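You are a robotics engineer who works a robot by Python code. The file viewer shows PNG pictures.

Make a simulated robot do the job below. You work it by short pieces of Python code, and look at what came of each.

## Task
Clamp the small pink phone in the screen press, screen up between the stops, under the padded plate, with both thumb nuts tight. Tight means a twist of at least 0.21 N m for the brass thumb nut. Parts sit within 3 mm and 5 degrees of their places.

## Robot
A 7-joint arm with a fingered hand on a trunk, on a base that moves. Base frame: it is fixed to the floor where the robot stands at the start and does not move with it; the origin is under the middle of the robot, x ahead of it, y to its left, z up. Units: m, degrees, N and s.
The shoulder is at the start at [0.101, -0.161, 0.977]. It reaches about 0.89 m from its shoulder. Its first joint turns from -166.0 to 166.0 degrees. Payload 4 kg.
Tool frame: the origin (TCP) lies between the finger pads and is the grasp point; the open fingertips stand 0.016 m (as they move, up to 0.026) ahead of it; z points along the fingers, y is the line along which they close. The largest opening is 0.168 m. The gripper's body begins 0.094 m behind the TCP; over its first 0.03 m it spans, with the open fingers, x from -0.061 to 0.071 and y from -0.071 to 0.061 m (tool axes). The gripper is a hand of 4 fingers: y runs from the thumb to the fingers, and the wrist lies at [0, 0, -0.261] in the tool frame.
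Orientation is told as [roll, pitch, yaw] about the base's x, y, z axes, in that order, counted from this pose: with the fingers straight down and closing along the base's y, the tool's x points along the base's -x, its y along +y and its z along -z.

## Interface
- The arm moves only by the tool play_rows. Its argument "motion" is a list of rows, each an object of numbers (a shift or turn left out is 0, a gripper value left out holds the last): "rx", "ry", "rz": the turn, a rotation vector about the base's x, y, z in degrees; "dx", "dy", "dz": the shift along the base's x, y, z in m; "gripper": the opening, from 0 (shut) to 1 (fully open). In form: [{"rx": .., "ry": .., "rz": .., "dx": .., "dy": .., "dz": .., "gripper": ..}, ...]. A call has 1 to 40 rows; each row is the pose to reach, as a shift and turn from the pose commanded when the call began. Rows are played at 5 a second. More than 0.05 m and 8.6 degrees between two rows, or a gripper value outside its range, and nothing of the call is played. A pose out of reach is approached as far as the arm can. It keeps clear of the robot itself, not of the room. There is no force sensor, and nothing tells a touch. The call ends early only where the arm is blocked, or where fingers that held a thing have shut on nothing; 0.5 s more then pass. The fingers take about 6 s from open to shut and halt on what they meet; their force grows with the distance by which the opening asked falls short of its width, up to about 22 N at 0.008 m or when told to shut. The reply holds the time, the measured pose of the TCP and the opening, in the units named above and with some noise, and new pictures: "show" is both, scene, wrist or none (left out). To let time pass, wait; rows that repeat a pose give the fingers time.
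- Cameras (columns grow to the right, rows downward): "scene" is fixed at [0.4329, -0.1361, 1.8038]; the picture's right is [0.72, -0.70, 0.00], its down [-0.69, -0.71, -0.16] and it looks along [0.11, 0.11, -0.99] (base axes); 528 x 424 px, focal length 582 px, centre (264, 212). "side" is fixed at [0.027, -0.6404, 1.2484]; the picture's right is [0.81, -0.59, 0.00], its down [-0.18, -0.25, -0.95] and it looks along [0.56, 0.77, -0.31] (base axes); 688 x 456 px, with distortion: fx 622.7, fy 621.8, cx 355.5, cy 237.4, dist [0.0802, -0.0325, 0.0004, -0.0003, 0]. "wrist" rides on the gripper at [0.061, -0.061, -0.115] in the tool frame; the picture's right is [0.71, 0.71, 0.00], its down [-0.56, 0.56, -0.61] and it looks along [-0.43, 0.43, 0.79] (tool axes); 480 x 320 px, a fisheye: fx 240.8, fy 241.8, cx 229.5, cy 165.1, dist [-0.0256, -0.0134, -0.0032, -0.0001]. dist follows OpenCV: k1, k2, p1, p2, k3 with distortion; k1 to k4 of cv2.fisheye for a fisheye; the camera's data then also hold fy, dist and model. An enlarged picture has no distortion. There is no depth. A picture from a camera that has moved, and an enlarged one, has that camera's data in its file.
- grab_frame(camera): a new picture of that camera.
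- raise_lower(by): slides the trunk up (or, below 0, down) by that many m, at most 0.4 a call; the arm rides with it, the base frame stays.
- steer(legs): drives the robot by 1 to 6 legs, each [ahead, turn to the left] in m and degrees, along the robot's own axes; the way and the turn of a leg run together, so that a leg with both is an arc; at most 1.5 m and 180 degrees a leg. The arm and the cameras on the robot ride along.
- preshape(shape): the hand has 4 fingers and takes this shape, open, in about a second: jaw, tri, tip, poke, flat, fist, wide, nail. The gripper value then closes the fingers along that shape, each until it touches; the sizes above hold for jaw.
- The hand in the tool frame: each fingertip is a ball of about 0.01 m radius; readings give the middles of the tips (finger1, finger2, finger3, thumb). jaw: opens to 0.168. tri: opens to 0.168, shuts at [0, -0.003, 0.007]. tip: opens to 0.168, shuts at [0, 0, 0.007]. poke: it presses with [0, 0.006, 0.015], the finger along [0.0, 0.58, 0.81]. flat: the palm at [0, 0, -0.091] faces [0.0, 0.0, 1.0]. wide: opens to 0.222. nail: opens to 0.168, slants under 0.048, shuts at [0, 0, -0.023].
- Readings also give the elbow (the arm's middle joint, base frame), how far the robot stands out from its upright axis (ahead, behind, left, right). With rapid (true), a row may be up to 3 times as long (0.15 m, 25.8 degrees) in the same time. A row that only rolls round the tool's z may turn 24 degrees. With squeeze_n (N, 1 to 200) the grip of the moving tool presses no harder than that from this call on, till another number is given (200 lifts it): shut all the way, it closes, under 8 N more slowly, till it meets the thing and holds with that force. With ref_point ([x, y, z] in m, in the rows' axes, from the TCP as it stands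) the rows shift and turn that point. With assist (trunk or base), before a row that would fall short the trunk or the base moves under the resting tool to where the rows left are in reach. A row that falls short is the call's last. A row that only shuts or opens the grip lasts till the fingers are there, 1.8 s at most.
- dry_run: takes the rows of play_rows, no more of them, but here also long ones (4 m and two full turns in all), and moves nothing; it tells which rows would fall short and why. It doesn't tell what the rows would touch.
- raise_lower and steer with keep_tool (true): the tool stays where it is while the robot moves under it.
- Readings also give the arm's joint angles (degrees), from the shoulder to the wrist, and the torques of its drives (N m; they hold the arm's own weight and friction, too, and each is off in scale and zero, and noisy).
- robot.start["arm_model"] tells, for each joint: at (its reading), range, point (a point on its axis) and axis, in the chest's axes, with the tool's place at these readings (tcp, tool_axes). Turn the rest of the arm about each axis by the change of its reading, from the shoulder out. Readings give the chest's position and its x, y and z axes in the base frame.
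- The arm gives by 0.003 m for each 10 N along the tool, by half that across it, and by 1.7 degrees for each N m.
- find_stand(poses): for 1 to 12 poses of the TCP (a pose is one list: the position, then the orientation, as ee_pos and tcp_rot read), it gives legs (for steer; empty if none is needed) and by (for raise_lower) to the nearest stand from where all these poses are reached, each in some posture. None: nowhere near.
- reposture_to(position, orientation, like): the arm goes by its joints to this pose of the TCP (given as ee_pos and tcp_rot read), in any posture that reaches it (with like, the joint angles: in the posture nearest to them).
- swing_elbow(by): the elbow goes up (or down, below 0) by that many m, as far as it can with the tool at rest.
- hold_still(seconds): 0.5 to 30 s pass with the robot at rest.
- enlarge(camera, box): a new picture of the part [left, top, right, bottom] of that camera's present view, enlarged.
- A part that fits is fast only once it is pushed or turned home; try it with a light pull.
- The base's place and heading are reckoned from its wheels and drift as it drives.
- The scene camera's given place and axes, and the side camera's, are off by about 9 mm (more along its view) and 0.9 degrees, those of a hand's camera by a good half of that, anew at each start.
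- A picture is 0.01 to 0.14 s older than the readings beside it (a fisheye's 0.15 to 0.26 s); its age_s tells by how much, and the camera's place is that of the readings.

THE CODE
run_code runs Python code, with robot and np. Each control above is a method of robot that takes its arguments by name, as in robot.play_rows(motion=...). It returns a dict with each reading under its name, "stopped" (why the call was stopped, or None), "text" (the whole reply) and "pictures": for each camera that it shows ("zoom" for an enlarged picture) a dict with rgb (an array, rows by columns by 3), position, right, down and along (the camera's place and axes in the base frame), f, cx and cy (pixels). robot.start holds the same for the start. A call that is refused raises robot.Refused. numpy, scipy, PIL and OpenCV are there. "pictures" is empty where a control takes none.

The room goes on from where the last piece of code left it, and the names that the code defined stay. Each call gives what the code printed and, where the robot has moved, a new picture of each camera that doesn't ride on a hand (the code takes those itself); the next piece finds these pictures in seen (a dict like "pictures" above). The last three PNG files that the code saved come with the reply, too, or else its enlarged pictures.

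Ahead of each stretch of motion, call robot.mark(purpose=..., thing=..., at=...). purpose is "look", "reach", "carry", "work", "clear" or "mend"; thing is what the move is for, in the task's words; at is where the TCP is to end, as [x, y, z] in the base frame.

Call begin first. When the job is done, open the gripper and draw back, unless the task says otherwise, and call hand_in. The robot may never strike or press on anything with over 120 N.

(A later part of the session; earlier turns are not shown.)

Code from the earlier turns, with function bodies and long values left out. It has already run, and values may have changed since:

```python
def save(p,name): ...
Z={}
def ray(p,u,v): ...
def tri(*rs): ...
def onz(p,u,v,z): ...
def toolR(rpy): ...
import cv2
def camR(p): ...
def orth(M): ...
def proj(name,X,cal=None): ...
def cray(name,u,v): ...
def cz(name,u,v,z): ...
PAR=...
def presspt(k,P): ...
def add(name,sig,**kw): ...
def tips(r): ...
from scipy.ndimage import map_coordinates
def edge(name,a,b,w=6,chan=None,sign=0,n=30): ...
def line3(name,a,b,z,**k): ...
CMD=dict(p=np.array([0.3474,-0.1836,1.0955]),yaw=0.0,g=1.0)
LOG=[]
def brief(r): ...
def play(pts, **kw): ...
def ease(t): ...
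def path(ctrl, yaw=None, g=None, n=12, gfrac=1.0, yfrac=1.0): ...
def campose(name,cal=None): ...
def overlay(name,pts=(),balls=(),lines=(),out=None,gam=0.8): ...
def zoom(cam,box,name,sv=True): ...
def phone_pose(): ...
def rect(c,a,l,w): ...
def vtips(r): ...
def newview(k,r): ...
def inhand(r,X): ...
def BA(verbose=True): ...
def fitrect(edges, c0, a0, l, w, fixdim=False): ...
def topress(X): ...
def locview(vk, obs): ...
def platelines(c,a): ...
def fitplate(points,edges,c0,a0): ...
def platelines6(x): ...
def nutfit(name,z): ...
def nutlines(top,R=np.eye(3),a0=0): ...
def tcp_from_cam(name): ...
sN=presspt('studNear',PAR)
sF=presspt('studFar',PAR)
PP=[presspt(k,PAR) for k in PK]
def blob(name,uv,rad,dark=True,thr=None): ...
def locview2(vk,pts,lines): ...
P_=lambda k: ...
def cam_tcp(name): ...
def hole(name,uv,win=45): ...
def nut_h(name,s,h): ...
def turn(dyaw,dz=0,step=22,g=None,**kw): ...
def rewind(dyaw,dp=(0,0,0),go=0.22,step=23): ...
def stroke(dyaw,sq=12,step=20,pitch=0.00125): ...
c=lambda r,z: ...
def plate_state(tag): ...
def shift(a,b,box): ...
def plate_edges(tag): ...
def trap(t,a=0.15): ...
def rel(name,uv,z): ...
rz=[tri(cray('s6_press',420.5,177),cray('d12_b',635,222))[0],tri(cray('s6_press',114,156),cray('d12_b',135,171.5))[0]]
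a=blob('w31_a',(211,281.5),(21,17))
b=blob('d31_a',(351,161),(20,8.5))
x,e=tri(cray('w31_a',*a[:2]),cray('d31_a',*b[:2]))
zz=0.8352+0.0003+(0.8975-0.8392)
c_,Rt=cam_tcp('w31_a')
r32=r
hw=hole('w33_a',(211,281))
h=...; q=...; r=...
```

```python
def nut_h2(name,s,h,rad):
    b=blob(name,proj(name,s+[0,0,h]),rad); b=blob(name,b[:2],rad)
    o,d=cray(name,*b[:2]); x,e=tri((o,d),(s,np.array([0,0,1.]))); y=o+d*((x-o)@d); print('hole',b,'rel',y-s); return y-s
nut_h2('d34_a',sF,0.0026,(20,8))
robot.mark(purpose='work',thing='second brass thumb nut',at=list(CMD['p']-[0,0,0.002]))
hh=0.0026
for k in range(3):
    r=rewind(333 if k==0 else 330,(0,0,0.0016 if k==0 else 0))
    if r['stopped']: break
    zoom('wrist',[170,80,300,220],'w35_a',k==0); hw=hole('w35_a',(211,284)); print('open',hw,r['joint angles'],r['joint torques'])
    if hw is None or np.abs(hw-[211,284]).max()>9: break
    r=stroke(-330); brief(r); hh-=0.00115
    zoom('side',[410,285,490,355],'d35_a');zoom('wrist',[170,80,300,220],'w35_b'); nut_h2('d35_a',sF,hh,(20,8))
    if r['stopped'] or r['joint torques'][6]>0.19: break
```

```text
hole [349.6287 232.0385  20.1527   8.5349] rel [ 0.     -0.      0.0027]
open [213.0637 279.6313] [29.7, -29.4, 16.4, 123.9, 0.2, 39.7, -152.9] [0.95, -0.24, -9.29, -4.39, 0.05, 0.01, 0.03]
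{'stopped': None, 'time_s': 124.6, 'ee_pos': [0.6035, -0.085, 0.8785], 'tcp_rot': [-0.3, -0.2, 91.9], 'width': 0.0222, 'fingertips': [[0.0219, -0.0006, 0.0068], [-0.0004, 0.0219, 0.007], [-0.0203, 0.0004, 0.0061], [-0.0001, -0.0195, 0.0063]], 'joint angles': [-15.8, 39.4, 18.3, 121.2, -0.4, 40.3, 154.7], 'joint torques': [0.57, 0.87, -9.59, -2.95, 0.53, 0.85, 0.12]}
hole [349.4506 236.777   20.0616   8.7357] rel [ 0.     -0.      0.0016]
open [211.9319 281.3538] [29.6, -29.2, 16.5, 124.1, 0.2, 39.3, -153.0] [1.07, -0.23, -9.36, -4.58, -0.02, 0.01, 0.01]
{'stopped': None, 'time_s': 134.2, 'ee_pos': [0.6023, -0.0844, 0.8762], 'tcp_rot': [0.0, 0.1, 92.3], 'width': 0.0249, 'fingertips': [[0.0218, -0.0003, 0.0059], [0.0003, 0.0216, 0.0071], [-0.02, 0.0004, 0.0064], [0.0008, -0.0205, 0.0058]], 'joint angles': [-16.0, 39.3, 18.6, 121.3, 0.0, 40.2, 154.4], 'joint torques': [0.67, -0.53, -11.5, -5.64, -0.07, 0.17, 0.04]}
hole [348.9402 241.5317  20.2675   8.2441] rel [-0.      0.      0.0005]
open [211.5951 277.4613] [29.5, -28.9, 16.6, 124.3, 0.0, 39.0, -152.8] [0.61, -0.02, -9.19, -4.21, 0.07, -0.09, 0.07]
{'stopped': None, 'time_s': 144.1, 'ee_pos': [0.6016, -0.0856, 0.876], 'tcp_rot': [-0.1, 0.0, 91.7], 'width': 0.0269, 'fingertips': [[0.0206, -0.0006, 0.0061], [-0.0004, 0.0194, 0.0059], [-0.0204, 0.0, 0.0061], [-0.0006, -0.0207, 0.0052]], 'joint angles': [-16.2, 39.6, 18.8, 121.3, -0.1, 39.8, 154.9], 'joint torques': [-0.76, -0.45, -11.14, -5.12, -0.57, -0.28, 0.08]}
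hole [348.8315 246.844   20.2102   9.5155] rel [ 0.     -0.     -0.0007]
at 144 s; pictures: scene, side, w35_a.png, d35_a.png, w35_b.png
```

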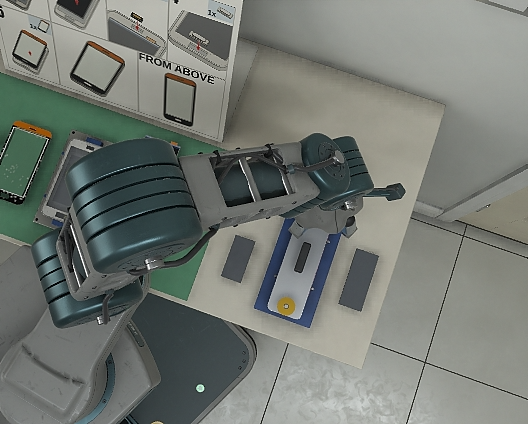

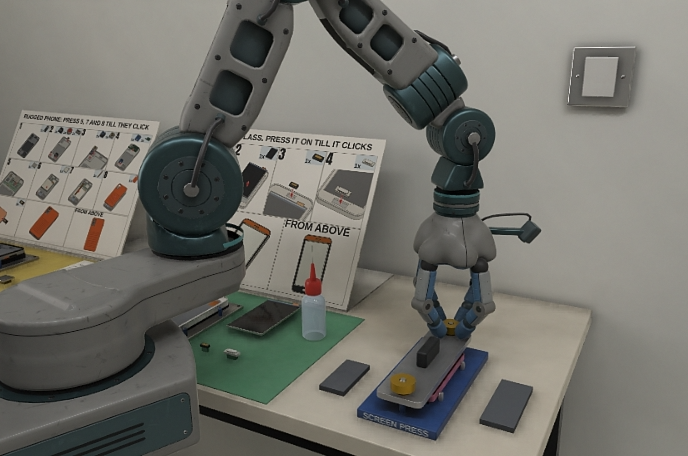

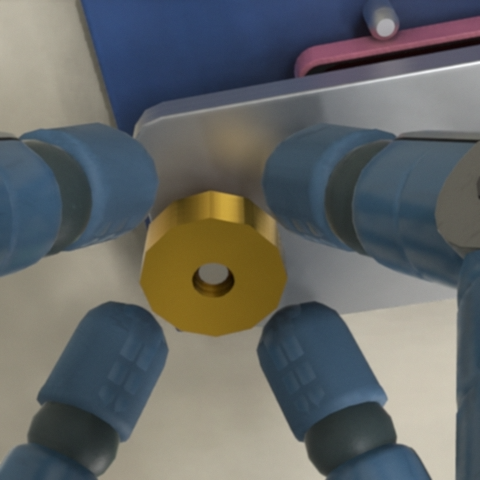

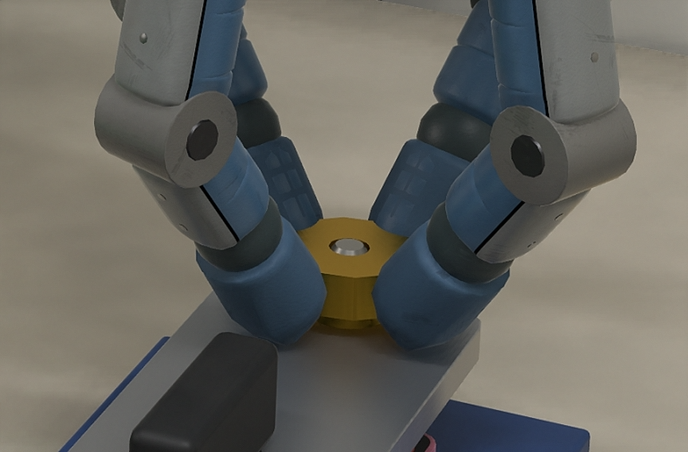

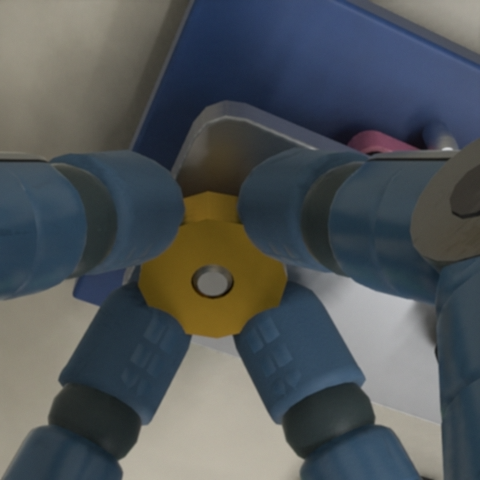

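```python
T7=[x['joint torques'][6] for x in LOG]; print(np.mean(T7),np.std(T7)); T0=np.mean(T7)
def nut_angle(name):
    # turn of the twelve-sided nut in the hand, from its top outline between the fingers
    uv=hole(name,(211,283)); c_,Rt=tcp_from_cam(name); z=c_[2]-0.0035
    im=Z[name]['rgb'].astype(float); m=((im[...,0]-im[...,2])>55).astype(np.uint8)
    cs,_=cv2.findContours(m,cv2.RETR_EXTERNAL,cv2.CHAIN_APPROX_NONE); c=max(cs,key=len)[:,0]
    c=c[(c[:,1]>uv[1]+45)&(np.abs(c[:,0]-uv[0])<21)]
    return uv,c[np.argsort(c[:,0])][:,1]
robot.mark(purpose='work',thing='second brass thumb nut',at=list(CMD['p']))
r=rewind(330,(0,0,0.001)); r=stroke(-150,sq=14); print(CMD['yaw'],r['joint torques'],r['tcp_rot'])
tot=150
while r['joint torques'][6]-T0<0.09 and tot<300 and not r['stopped']:
    r=stroke(-30,sq=14,step=15); tot+=30; print(tot,CMD['yaw'],r['joint torques'],r['tcp_rot'])
zoom('side',[410,285,490,355],'d36_a');zoom('wrist',[170,80,300,220],'w36_b');zoom('side',[350,320,500,440],'d36_b')
```

```text
0.07586956521739129 0.030686074377158923
-88.0 [-0.99, -0.61, -9.72, -4.75, -0.65, 0.0, 0.12] [-0.2, -0.2, -88.5]
180 -118.0 [-0.16, -0.66, -9.88, -4.92, -0.98, -0.29, 0.09] [-0.4, -0.1, -118.2]
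210 -148.0 [-1.09, -0.69, -9.73, -5.42, -0.7, -0.2, 0.13] [-0.1, -0.3, -148.5]
240 -178.0 [0.93, -0.72, -10.22, -5.81, -0.15, -0.5, 0.07] [-0.1, -0.2, -178.0]
270 -208.0 [1.13, 0.17, -11.47, -6.44, 0.17, -0.72, 0.2] [-0.1, -0.3, 152.5]
at 156 s; pictures: scene, side, d36_a.png, w36_b.png, d36_b.png
```

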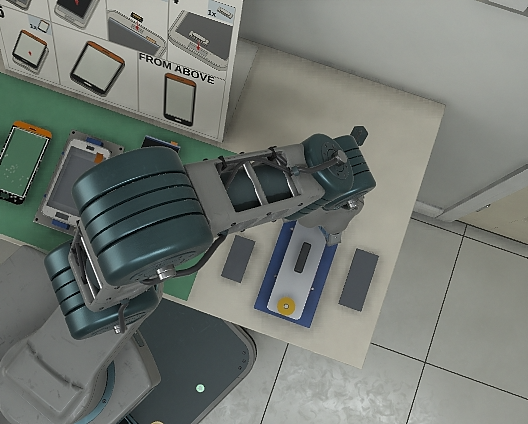

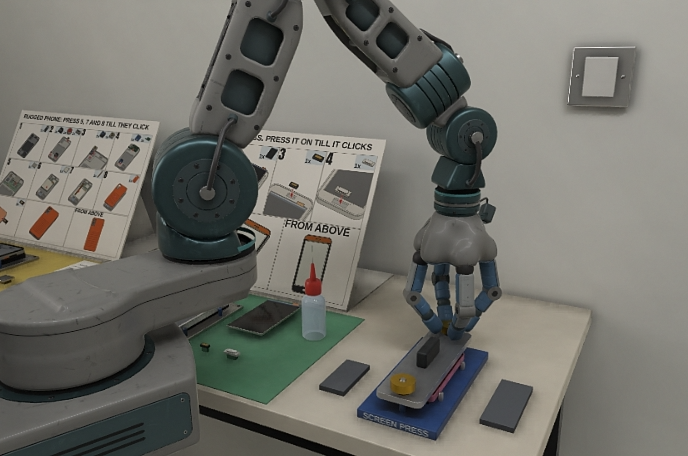

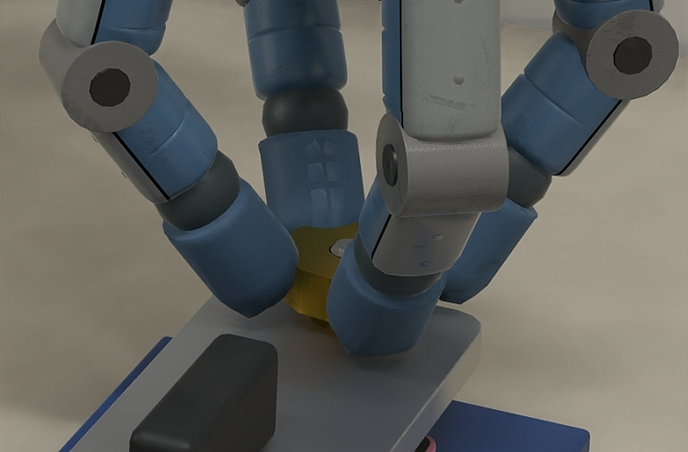

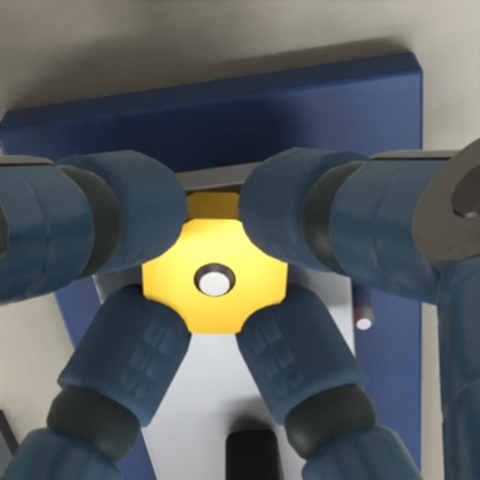

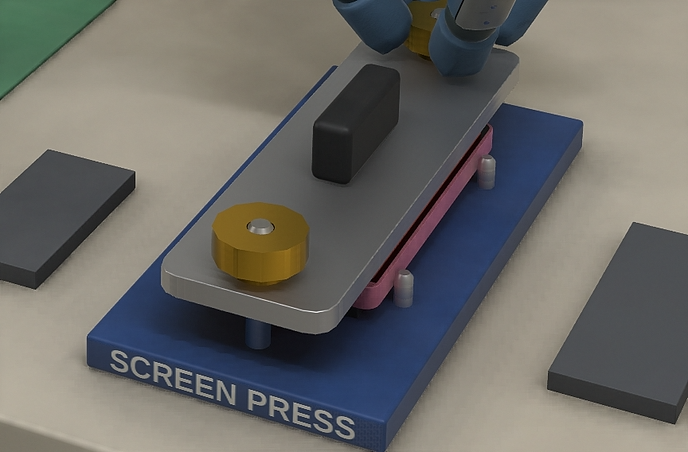

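```python
def nut_angle(name,show=False):
    uv=hole(name,(212,282)); c_,Rt=tcp_from_cam(name); z=c_[2]-0.003
    im=Z[name]['rgb'].astype(float); g=(im[...,0]-im[...,2])/(im[...,0]+im[...,2]+10)
    C=cz(name,*uv,z); dn=cz(name,uv[0],uv[1]+30,z)-C; a0=np.arctan2(dn[1],dn[0]); TH=[];RR=[];G=[]
    for j,base in enumerate((0,90,-90)):
        for da in np.arange(-15,15.1,1) if base==0 else np.arange(-9,9.1,1)+(3 if base>0 else -3):
            th=a0+np.radians(base+da); rs=np.linspace(0.0125,0.0165,81)
            P=proj(name,C+np.c_[rs*np.cos(th),rs*np.sin(th),0*rs]); pr=map_coordinates(g,[P[:,1],P[:,0]],order=1)
            d=-np.convolve(np.gradient(pr),np.hanning(9),'same'); TH.append(th);RR.append(rs[np.argmax(d)]);G.append(j)
    TH,RR,G=map(np.array,(TH,RR,G)); best=[]
    for a in np.arange(0,30,0.5):
        m=0.0144/np.cos(((TH-np.radians(a))%np.radians(30))-np.radians(15))
        A=np.c_[np.ones_like(TH),np.cos(TH),np.sin(TH)]; e=RR-m; w=np.ones(len(e))
        for it in range(5):
            co=np.linalg.lstsq(A*w[:,None],e*w,rcond=None)[0]; rr=e-A@co; w=1/np.sqrt(1+(rr/0.00008)**2)
        best.append((np.log1p((rr/0.00008)**2).sum(),a))
    return min(best)[1],round(min(best)[0],1)
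for nm in('w34_a','w35_a','w35_b','w36_b'): print(nm,nut_angle(nm))
q=CMD['p'].copy(); y0=CMD['yaw']
r=play([(q,y0,0.0),(q,y0-5,0.0),(q,y0-10,0.0),(q,y0-15,0.0)],squeeze_n=200); brief(r)
zoom('wrist',[170,80,300,220],'w37_b'); print(nut_angle('w37_b'))
zoom('side',[410,285,490,355],'d37_a')
```

```text
w34_a (np.float64(17.0), np.float64(46.6))
w35_a (np.float64(19.0), np.float64(17.0))
w35_b (np.float64(19.0), np.float64(63.3))
w36_b (np.float64(0.5), np.float64(27.8))
{'stopped': None, 'time_s': 157.9, 'ee_pos': [0.6025, -0.0859, 0.8765], 'tcp_rot': [0.1, -0.4, 137.5], 'width': 0.0247, 'fingertips': [[0.0212, -0.0005, 0.0063], [0.0007, 0.0216, 0.0073], [-0.0198, -0.0001, 0.0053], [0.0003, -0.0186, 0.0073]], 'joint angles': [-10.5, 31.5, 17.4, 123.3, 0.0, 39.5, 111.4], 'joint torques': [0.85, 0.11, -11.55, -6.03, -0.02, -0.24, 0.28]}
(np.float64(19.5), np.float64(38.7))
at 158 s; pictures: scene, side, w37_b.png, d37_a.png
```

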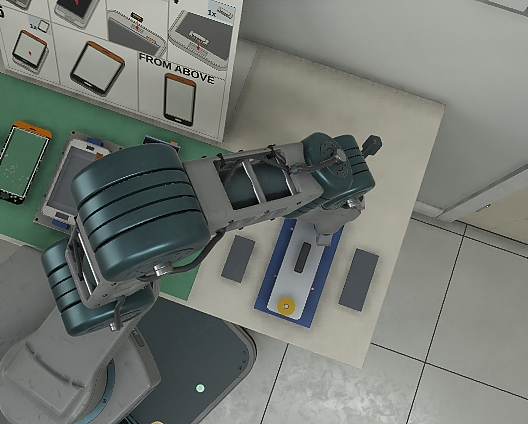

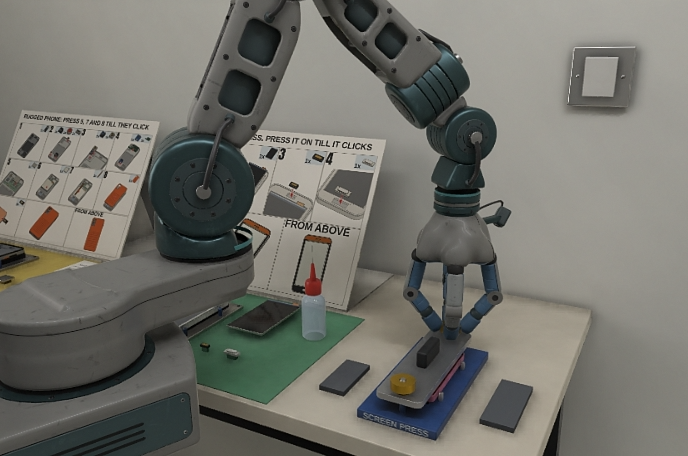

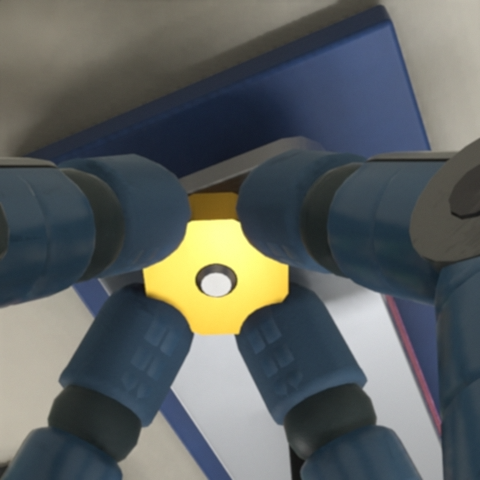

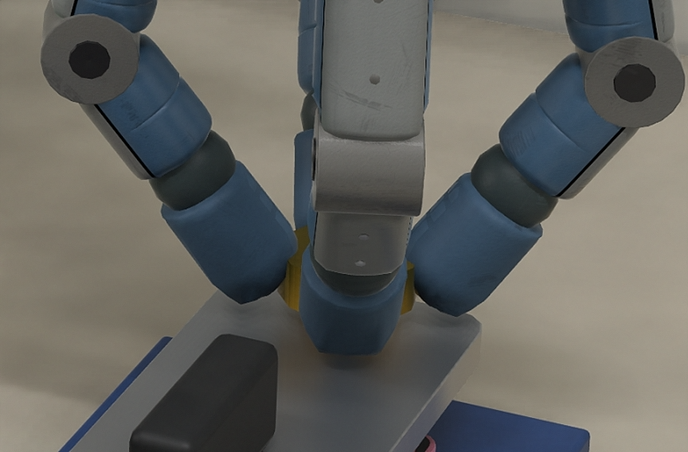

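```python
def tighten(d,tag):
    q=CMD['p'].copy(); y0=CMD['yaw']; n=max(2,int(round(d/5)))
    r=play([(q,y0-d*i/n,0.0) for i in range(1,n+1)],squeeze_n=200)
    zoom('wrist',[170,80,300,220],'w%s_b'%tag); print(CMD['yaw'],r['tcp_rot'],r['joint torques'],'twist',round(r['joint torques'][6]-T0,3),r['width'],nut_angle('w%s_b'%tag))
    return r
r=tighten(15,'38')
```

```text
-238.0 [-0.1, 0.0, 122.6] [1.18, -0.3, -11.73, -6.43, -0.01, -0.45, 0.33] twist 0.254 0.0247 (np.float64(10.0), np.float64(36.8))
at 159 s; pictures: scene, side, w38_b.png
```

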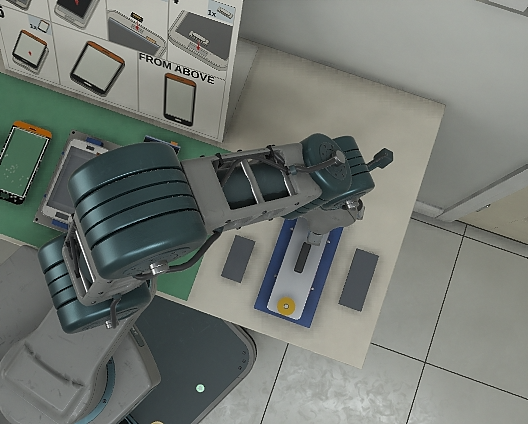

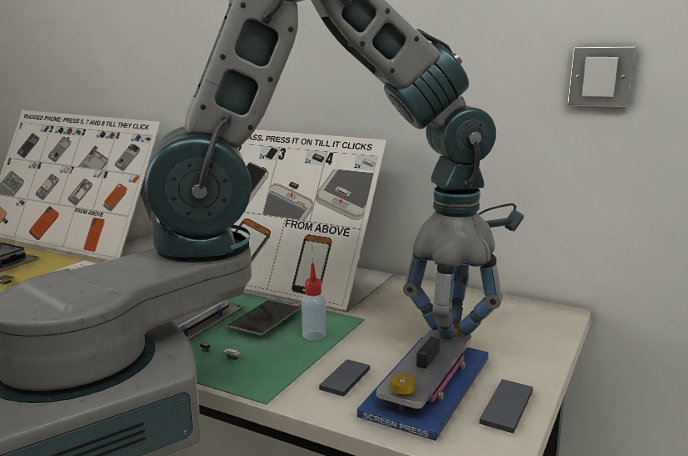

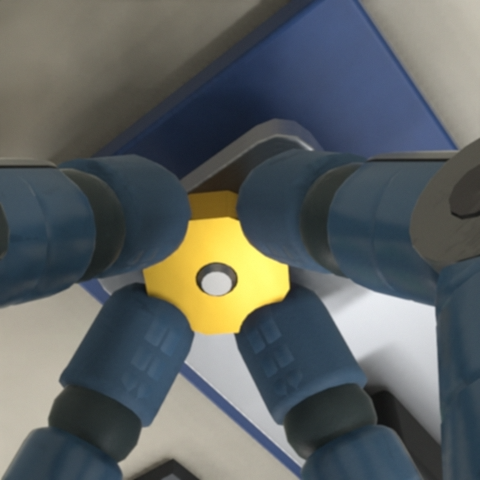

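```python
r=tighten(15,'39')
zoom('side',[350,320,500,440],'d39_b')
```

```text
Traceback (most recent call last):
  File "code62", line 2, in <module>
    r=tighten(15,'39')
  File "code61", line 5, in tighten
    zoom('wrist',[170,80,300,220],'w%s_b'%tag); print(CMD['yaw'],r['tcp_rot'],r['joint torques'],'twist',round(r['joint torques'][6]-T0,3),r['width'],nut_angle('w%s_b'%tag))
                                                                                                                                                      ~~~~~~~~~^^^^^^^^^^^^^
  File "code60", line 5, in nut_angle
    C=cz(name,*uv,z); dn=cz(name,uv[0],uv[1]+30,z)-C; a0=np.arctan2(dn[1],dn[0]); TH=[];RR=[];G=[]
TypeError: Value after * must be an iterable, not NoneType
at 160 s; pictures: scene, side, w39_b.png
```

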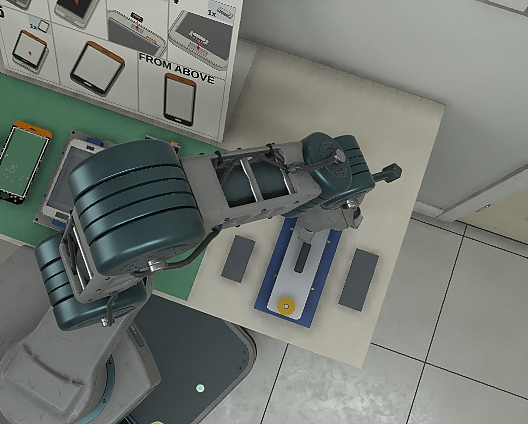

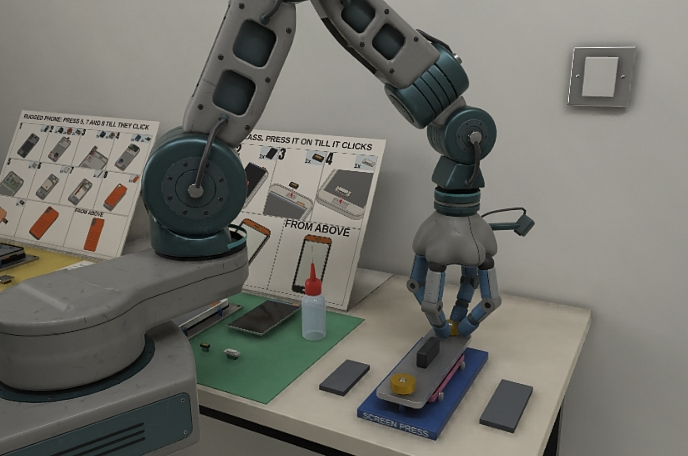

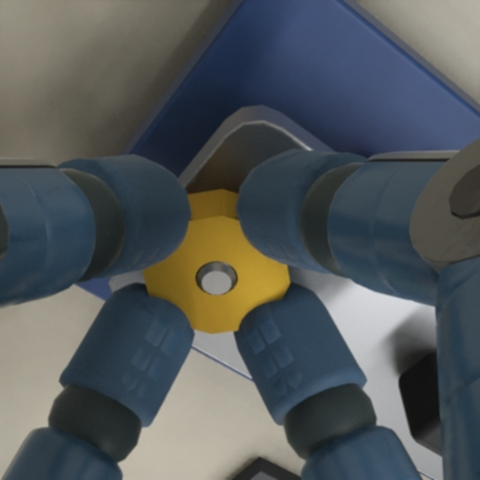

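```python
r=LOG[-1]; brief(r)
hole_old=hole
def hole(name,uv,win=45):
    if name[0]!='w': return hole_old(name,uv,win)
    im=Z[name]['rgb'].astype(float); g=(im[...,0]-im[...,2])
    m=(g>0.5*np.percentile(g[int(uv[1])-45:int(uv[1])+45,int(uv[0])-45:int(uv[0])+45],65)).astype(np.uint8)
    cs,hi=cv2.findContours(m,cv2.RETR_CCOMP,cv2.CHAIN_APPROX_NONE)
    cs=[c for c,h in zip(cs,hi[0]) if h[3]>=0 and cv2.contourArea(c)>400]
    if not cs: return np.array(uv,float)
    M=cv2.moments(cv2.convexHull(max(cs,key=cv2.contourArea))); return np.array([M['m10'],M['m01']])/M['m00']
print(hole('w39_b',(212,282)),[nut_angle(n_) for n_ in('w36_b','w37_b','w38_b','w39_b')])
zoom('side',[350,320,500,440],'d39_b')
```

```text
{'stopped': None, 'time_s': 160.1, 'ee_pos': [0.6029, -0.0859, 0.8768], 'tcp_rot': [0.2, -0.2, 107.9], 'width': 0.0248, 'fingertips': [[0.0212, -0.0005, 0.0063], [-0.0001, 0.0219, 0.0064], [-0.0198, -0.0002, 0.0051], [0.0003, -0.0186, 0.0073]], 'joint angles': [-14.1, 36.7, 18.4, 121.7, -0.1, 40.1, 139.5], 'joint torques': [1.18, 0.21, -12.14, -6.67, 0.26, -0.74, 0.49]}
[216.0073 277.7221] [(np.float64(0.5), np.float64(25.6)), (np.float64(19.5), np.float64(37.8)), (np.float64(10.0), np.float64(40.6)), (np.float64(28.5), np.float64(38.0))]
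at 160 s; pictures: d39_b.png
```

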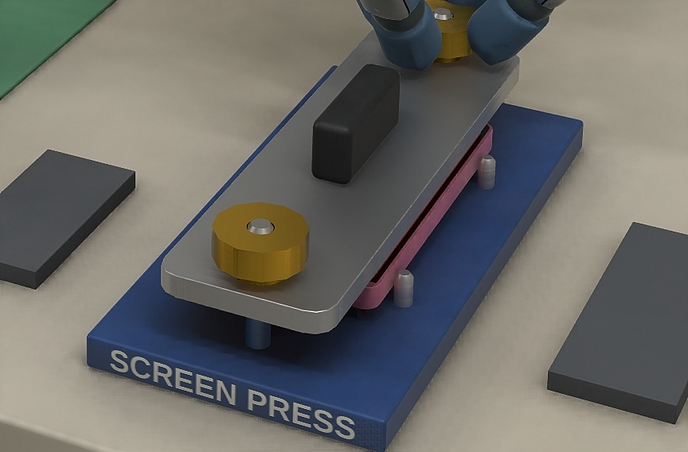

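```python
FAR_CMD=CMD['p'].copy(); FAR_YAW=CMD['yaw']; print(FAR_CMD)
q=CMD['p'].copy(); y0=CMD['yaw']; hov=np.array([0.4535,-0.1588,0.897])
pts=path([q+[0,0,0.045],q+[0,0,0.07],hov+[0,0,0.04],hov+[0,0,0.02],hov],n=22)
pts=[(p,y0+(-116-y0)*trap((i-0.5)/20.5),0.25) for i,(p,y,g) in enumerate(pts)]
r=play(pts,dry=True)
if 'every row' in r['text']:
    robot.mark(purpose='clear',thing='second brass thumb nut',at=list(q+[0,0,0.03]))
    r=play([(q,y0,0.25)]); print(r['joint torques'])
    zoom('wrist',[170,80,300,220],'w40_a'); print(nut_angle('w40_a'))
    robot.mark(purpose='reach',thing='first brass thumb nut',at=[hov[0],hov[1],0.8773])
    r=play(pts); brief(r)
    zoom('wrist',[170,80,300,220],'w41_a'); zoom('side',[365,340,445,410],'d41_a')
    uv=hole('w41_a',(212,225)); print(uv,rel('w41_a',uv,0.0235))
```

```text
[ 0.604 -0.084  0.877]
every row is in reach
fingertips at the last pose, as now bent (base frame): [[0.461, -0.141, 0.891], [0.471, -0.169, 0.891], [0.444, -0.177, 0.892], [0.435, -0.152, 0.891]]
[0.6, -0.07, -9.73, -4.45, 0.01, -0.06, 0.04]
(np.float64(29.0), np.float64(20.5))
{'stopped': None, 'time_s': 167.0, 'ee_pos': [0.4513, -0.1609, 0.8981], 'tcp_rot': [-0.1, 0.0, -116.0], 'width': 0.0407, 'fingertips': [[0.0312, 0.0003, 0.0071], [-0.0001, 0.03, 0.0062], [-0.0295, -0.0001, 0.007], [0.0004, -0.03, 0.0076]], 'joint angles': [-5.5, 55.3, -2.5, 144.2, 0.2, 38.3, -23.9], 'joint torques': [0.57, -0.45, -5.86, -3.95, -0.02, 0.03, 0.02]}
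[207.6557 224.9155] (array([-0.0019, -0.0009, -0.0235]), array([-0.0016, -0.0012,  0.0235]))
at 167 s; pictures: scene, side, w40_a.png, w41_a.png, d41_a.png
```

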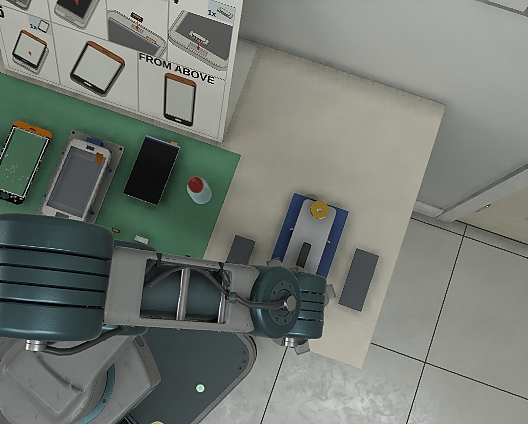

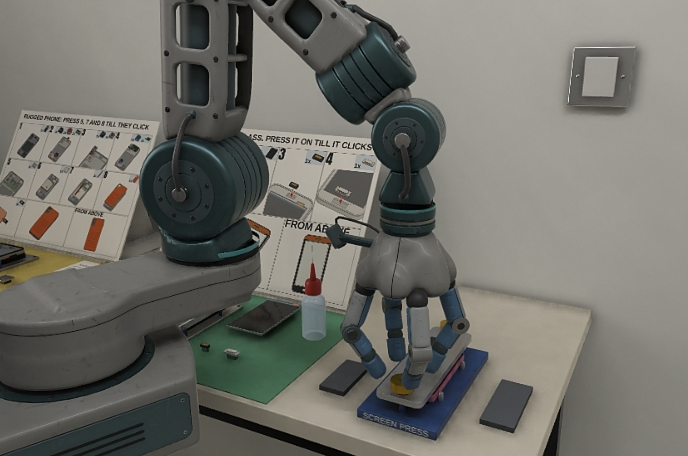

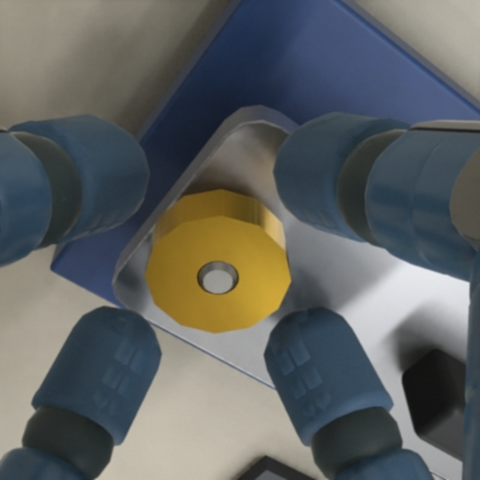

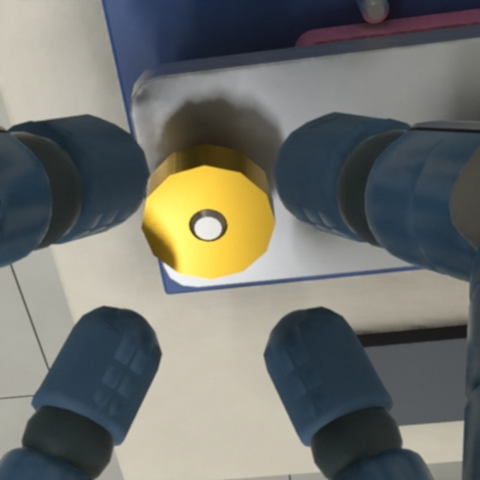

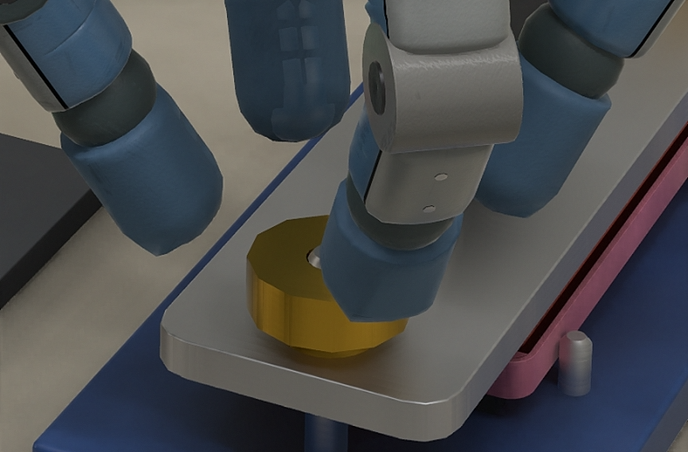

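```python
tgt=np.array([CMD['p'][0]-0.0012,CMD['p'][1]+0.0002,0.8773])
pts=path([[tgt[0],tgt[1],0.892],tgt],n=5)
r=play(pts+[(tgt,CMD['yaw']-20*i,None) for i in range(1,8)],dry=True)
if 'every row' in r['text']:
    robot.mark(purpose='reach',thing='first brass thumb nut',at=list(tgt))
    r=play(pts); brief(r)
    zoom('wrist',[170,80,300,220],'w42_a'); uv=hole('w42_a',(212,282)); print(uv,nut_angle('w42_a'))
    if np.abs(uv-[212,282]).max()<8:
        robot.mark(purpose='work',thing='first brass thumb nut',at=list(tgt))
        r=stroke(-30,sq=200,step=10); brief(r)
        zoom('wrist',[170,80,300,220],'w43_b'); print(nut_angle('w43_b'))
```

```text
every row is in reach
fingertips at the last pose, as now bent (base frame): [[0.458, -0.19, 0.871], [0.422, -0.167, 0.872], [0.444, -0.131, 0.871], [0.48, -0.152, 0.871]]
{'stopped': None, 'time_s': 168.5, 'ee_pos': [0.4502, -0.1598, 0.8771], 'tcp_rot': [-0.1, 0.0, -116.0], 'width': 0.0407, 'fingertips': [[0.0312, 0.0003, 0.0071], [-0.0001, 0.03, 0.0062], [-0.0295, -0.0001, 0.007], [0.0004, -0.03, 0.0076]], 'joint angles': [-12.6, 65.0, 4.5, 141.5, 0.2, 34.0, -26.6], 'joint torques': [0.38, -0.44, -6.98, -3.73, 0.12, 0.14, 0.07]}
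[211.6256 282.0745] (np.float64(20.5), np.float64(29.9))
{'stopped': None, 'time_s': 170.9, 'ee_pos': [0.4499, -0.1583, 0.8765], 'tcp_rot': [0.0, 0.0, -145.7], 'width': 0.0227, 'fingertips': [[0.0202, -0.0002, 0.0066], [0.0001, 0.0206, 0.006], [-0.0206, 0.0, 0.0062], [-0.0007, -0.0193, 0.0052]], 'joint angles': [-19.1, 73.1, 7.6, 137.5, 0.0, 35.0, 1.6], 'joint torques': [0.95, 0.11, -8.37, -4.59, 0.04, 0.06, 0.14]}
(np.float64(23.5), np.float64(52.8))
at 171 s; pictures: scene, side, w42_a.png, w43_b.png
```

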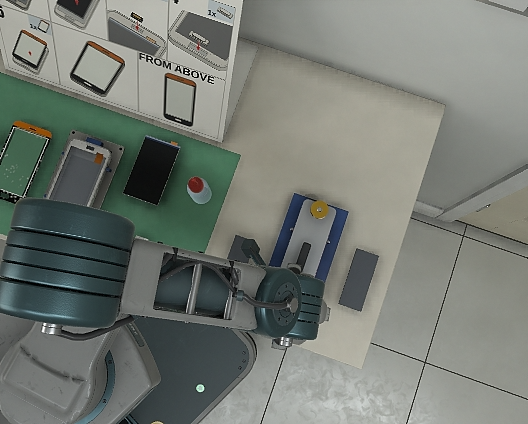

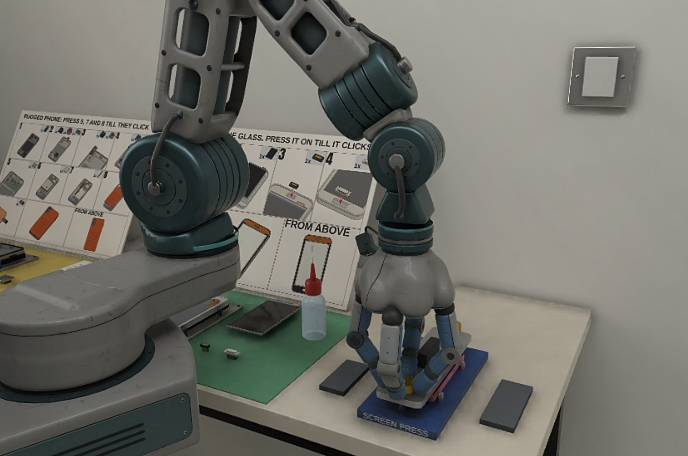

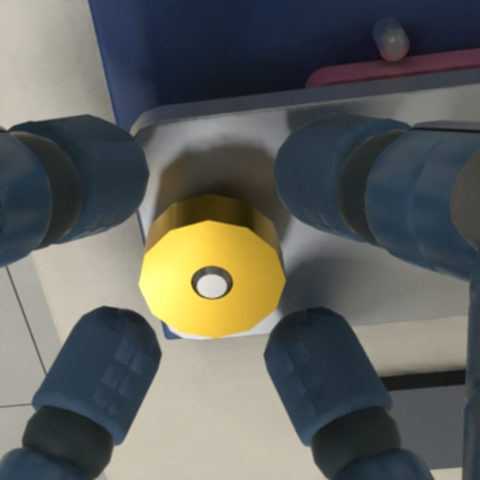

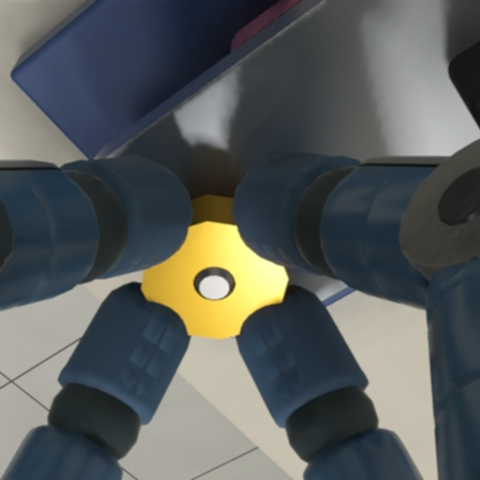

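```python
tw=r['joint torques'][6]-T0; k=0
while tw<0.33 and k<6 and not r['stopped']:
    r=tighten(24 if tw<0.12 else 17 if tw<0.24 else 11,'44'); tw=r['joint torques'][6]-T0; k+=1
zoom('side',[350,320,500,440],'d44_b')
```

```text
-170.0 [-0.2, -0.1, -169.7] [1.69, 0.82, -9.15, -5.44, 0.73, -0.14, 0.23] twist 0.154 0.0227 (np.float64(29.5), np.float64(60.3))
-187.0 [-0.3, 0.0, 173.4] [1.45, 1.21, -8.88, -5.37, 0.73, -0.02, 0.38] twist 0.304 0.0227 (np.float64(14.5), np.float64(65.0))
-198.0 [-0.2, -0.1, 162.5] [2.44, 1.26, -9.32, -5.31, 0.77, -0.07, 0.47] twist 0.394 0.0227 (np.float64(4.5), np.float64(48.1))
at 174 s; pictures: scene, side, w44_b.png, d44_b.png
```

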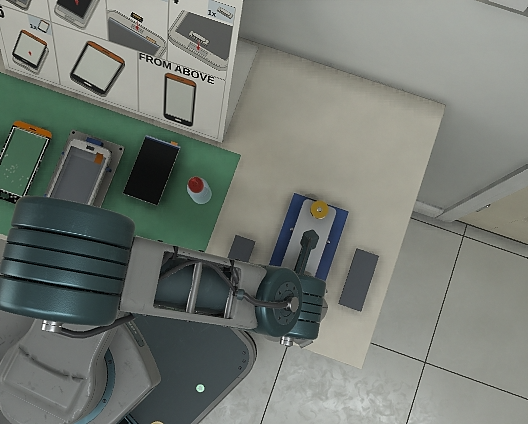

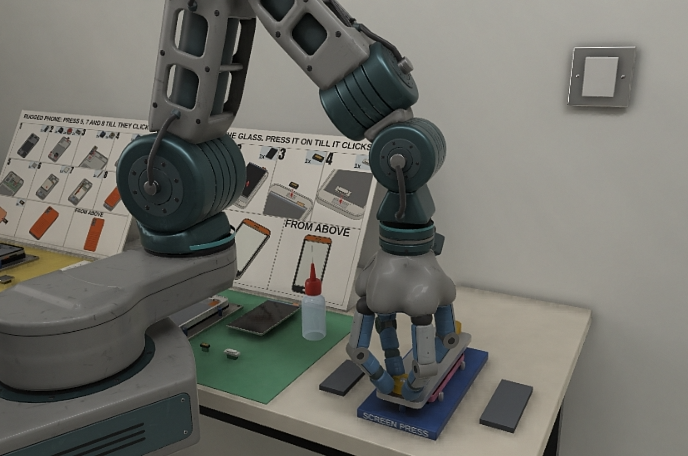

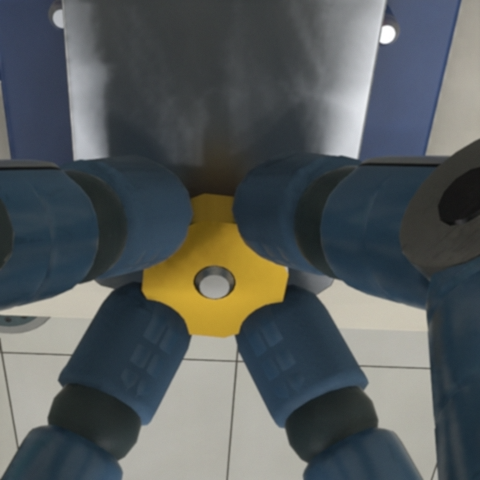

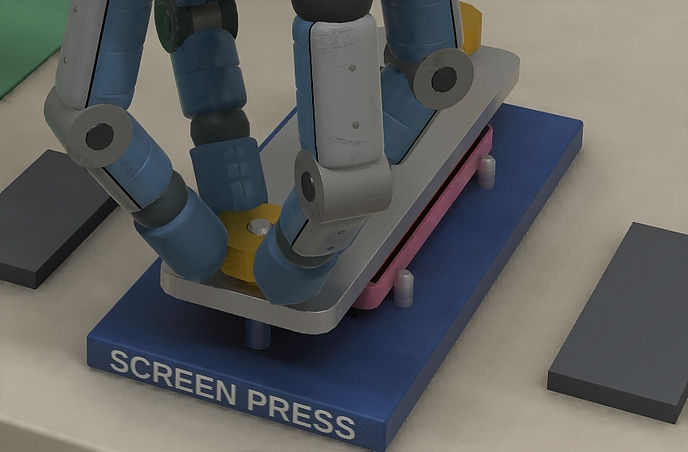

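```python
q=CMD['p'].copy(); y0=CMD['yaw']; top=q+[-0.01,-0.09,0.16]
pts=path([q+[0,0,0.07],q+[0,-0.01,0.14],top],n=14)
pts=[(p,y,0.25+0.45*np.clip((i-3)/10,0,1)) for i,(p,y,g) in enumerate(pts)]
r=play(pts,dry=True)
if 'every row' in r['text']:
    robot.mark(purpose='clear',thing='screen press',at=list(top))
    r=play([(q,y0,0.25)]+pts); brief(r)
zoom('side',[350,315,500,440],'d45_b',0); overlay('d45_b',pts=PP[:6],gam=0.7)
zoom('scene',[235,185,375,335],'s45_a')
nut_h2('d45_b',sN,-0.0017,(13.5,7));nut_h2('d45_b',sF,-0.0017,(11.5,5))
zoom('side',[400,345,475,415],'d45_c',0); overlay('d45_c',lines=[rect(np.array([PAR['px'],PAR['py'],PAR['pz']+0.0153]),PAR['pa'],0.120,0.057)],gam=0.6)
```

```text
every row is in reach
fingertips at the last pose, as now bent (base frame): [[0.46, -0.256, 1.031], [0.434, -0.27, 1.031], [0.422, -0.243, 1.031], [0.447, -0.232, 1.031]]
{'stopped': None, 'time_s': 178.7, 'ee_pos': [0.4396, -0.2495, 1.0381], 'tcp_rot': [0.0, -0.2, 162.0], 'width': 0.1172, 'fingertips': [[0.0677, 0.0002, 0.0068], [-0.0003, 0.0684, 0.0068], [-0.068, 0.0003, 0.0069], [0.0005, -0.0688, 0.0068]], 'joint angles': [-8.6, 71.9, -2.4, 111.9, 0.2, 70.7, 44.5], 'joint torques': [0.5, 0.02, -7.04, -5.69, 0.02, 0.01, 0.06]}
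hole [263.4912 236.0046  13.569    7.4534] rel [-0.0002  0.0002 -0.0015]
hole [437.6536  32.3667  11.4045   5.6693] rel [-0.      0.     -0.0015]
at 179 s; pictures: scene, side, d45_b.png, s45_a.png, d45_c.png
```

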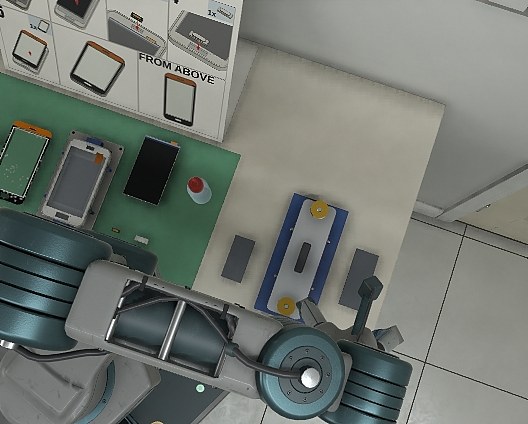

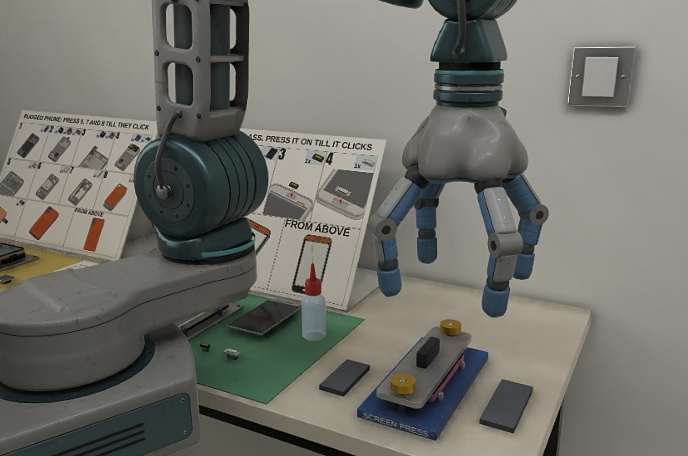

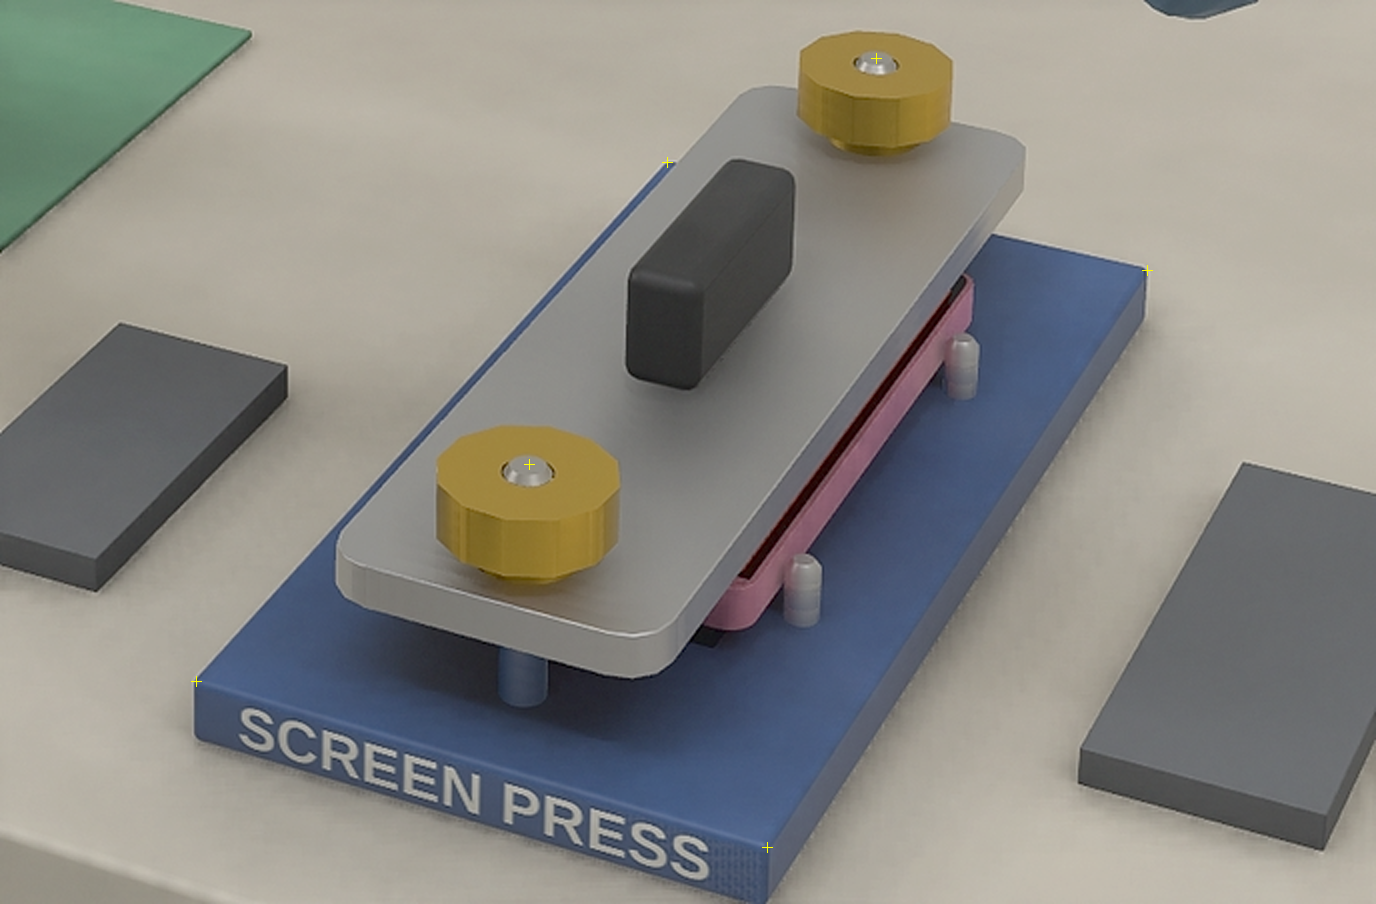

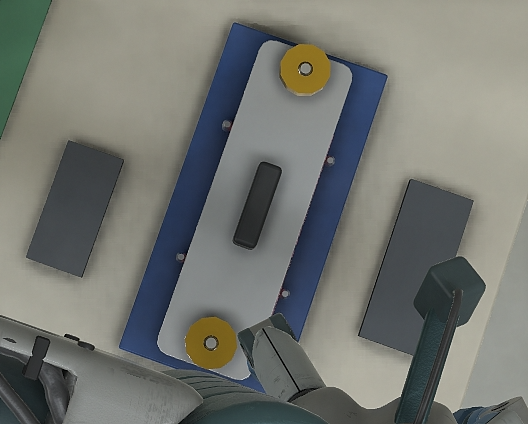

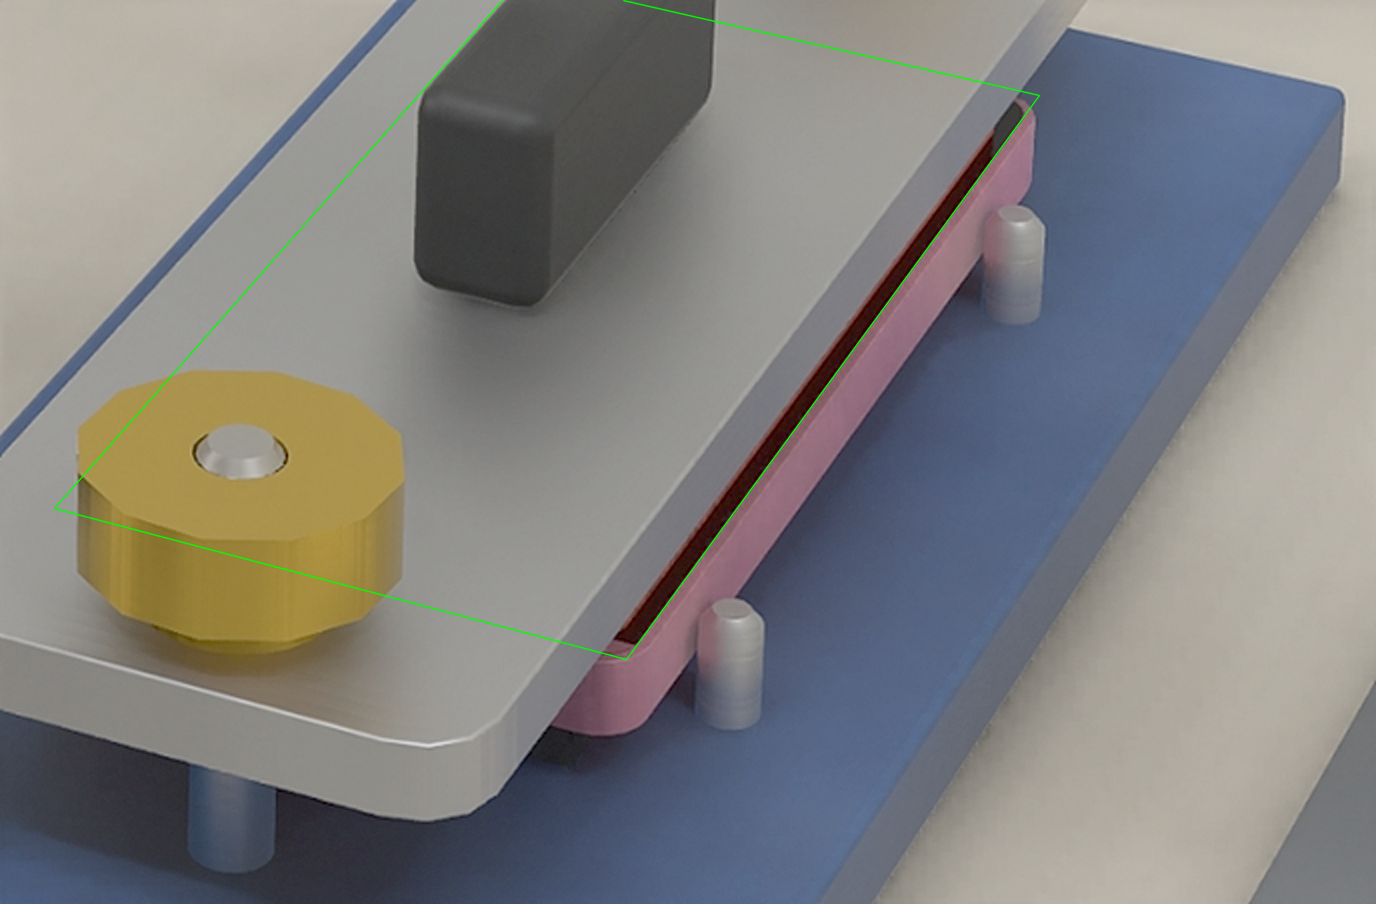

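Request:
hand_in()

```text
Handed in.
```

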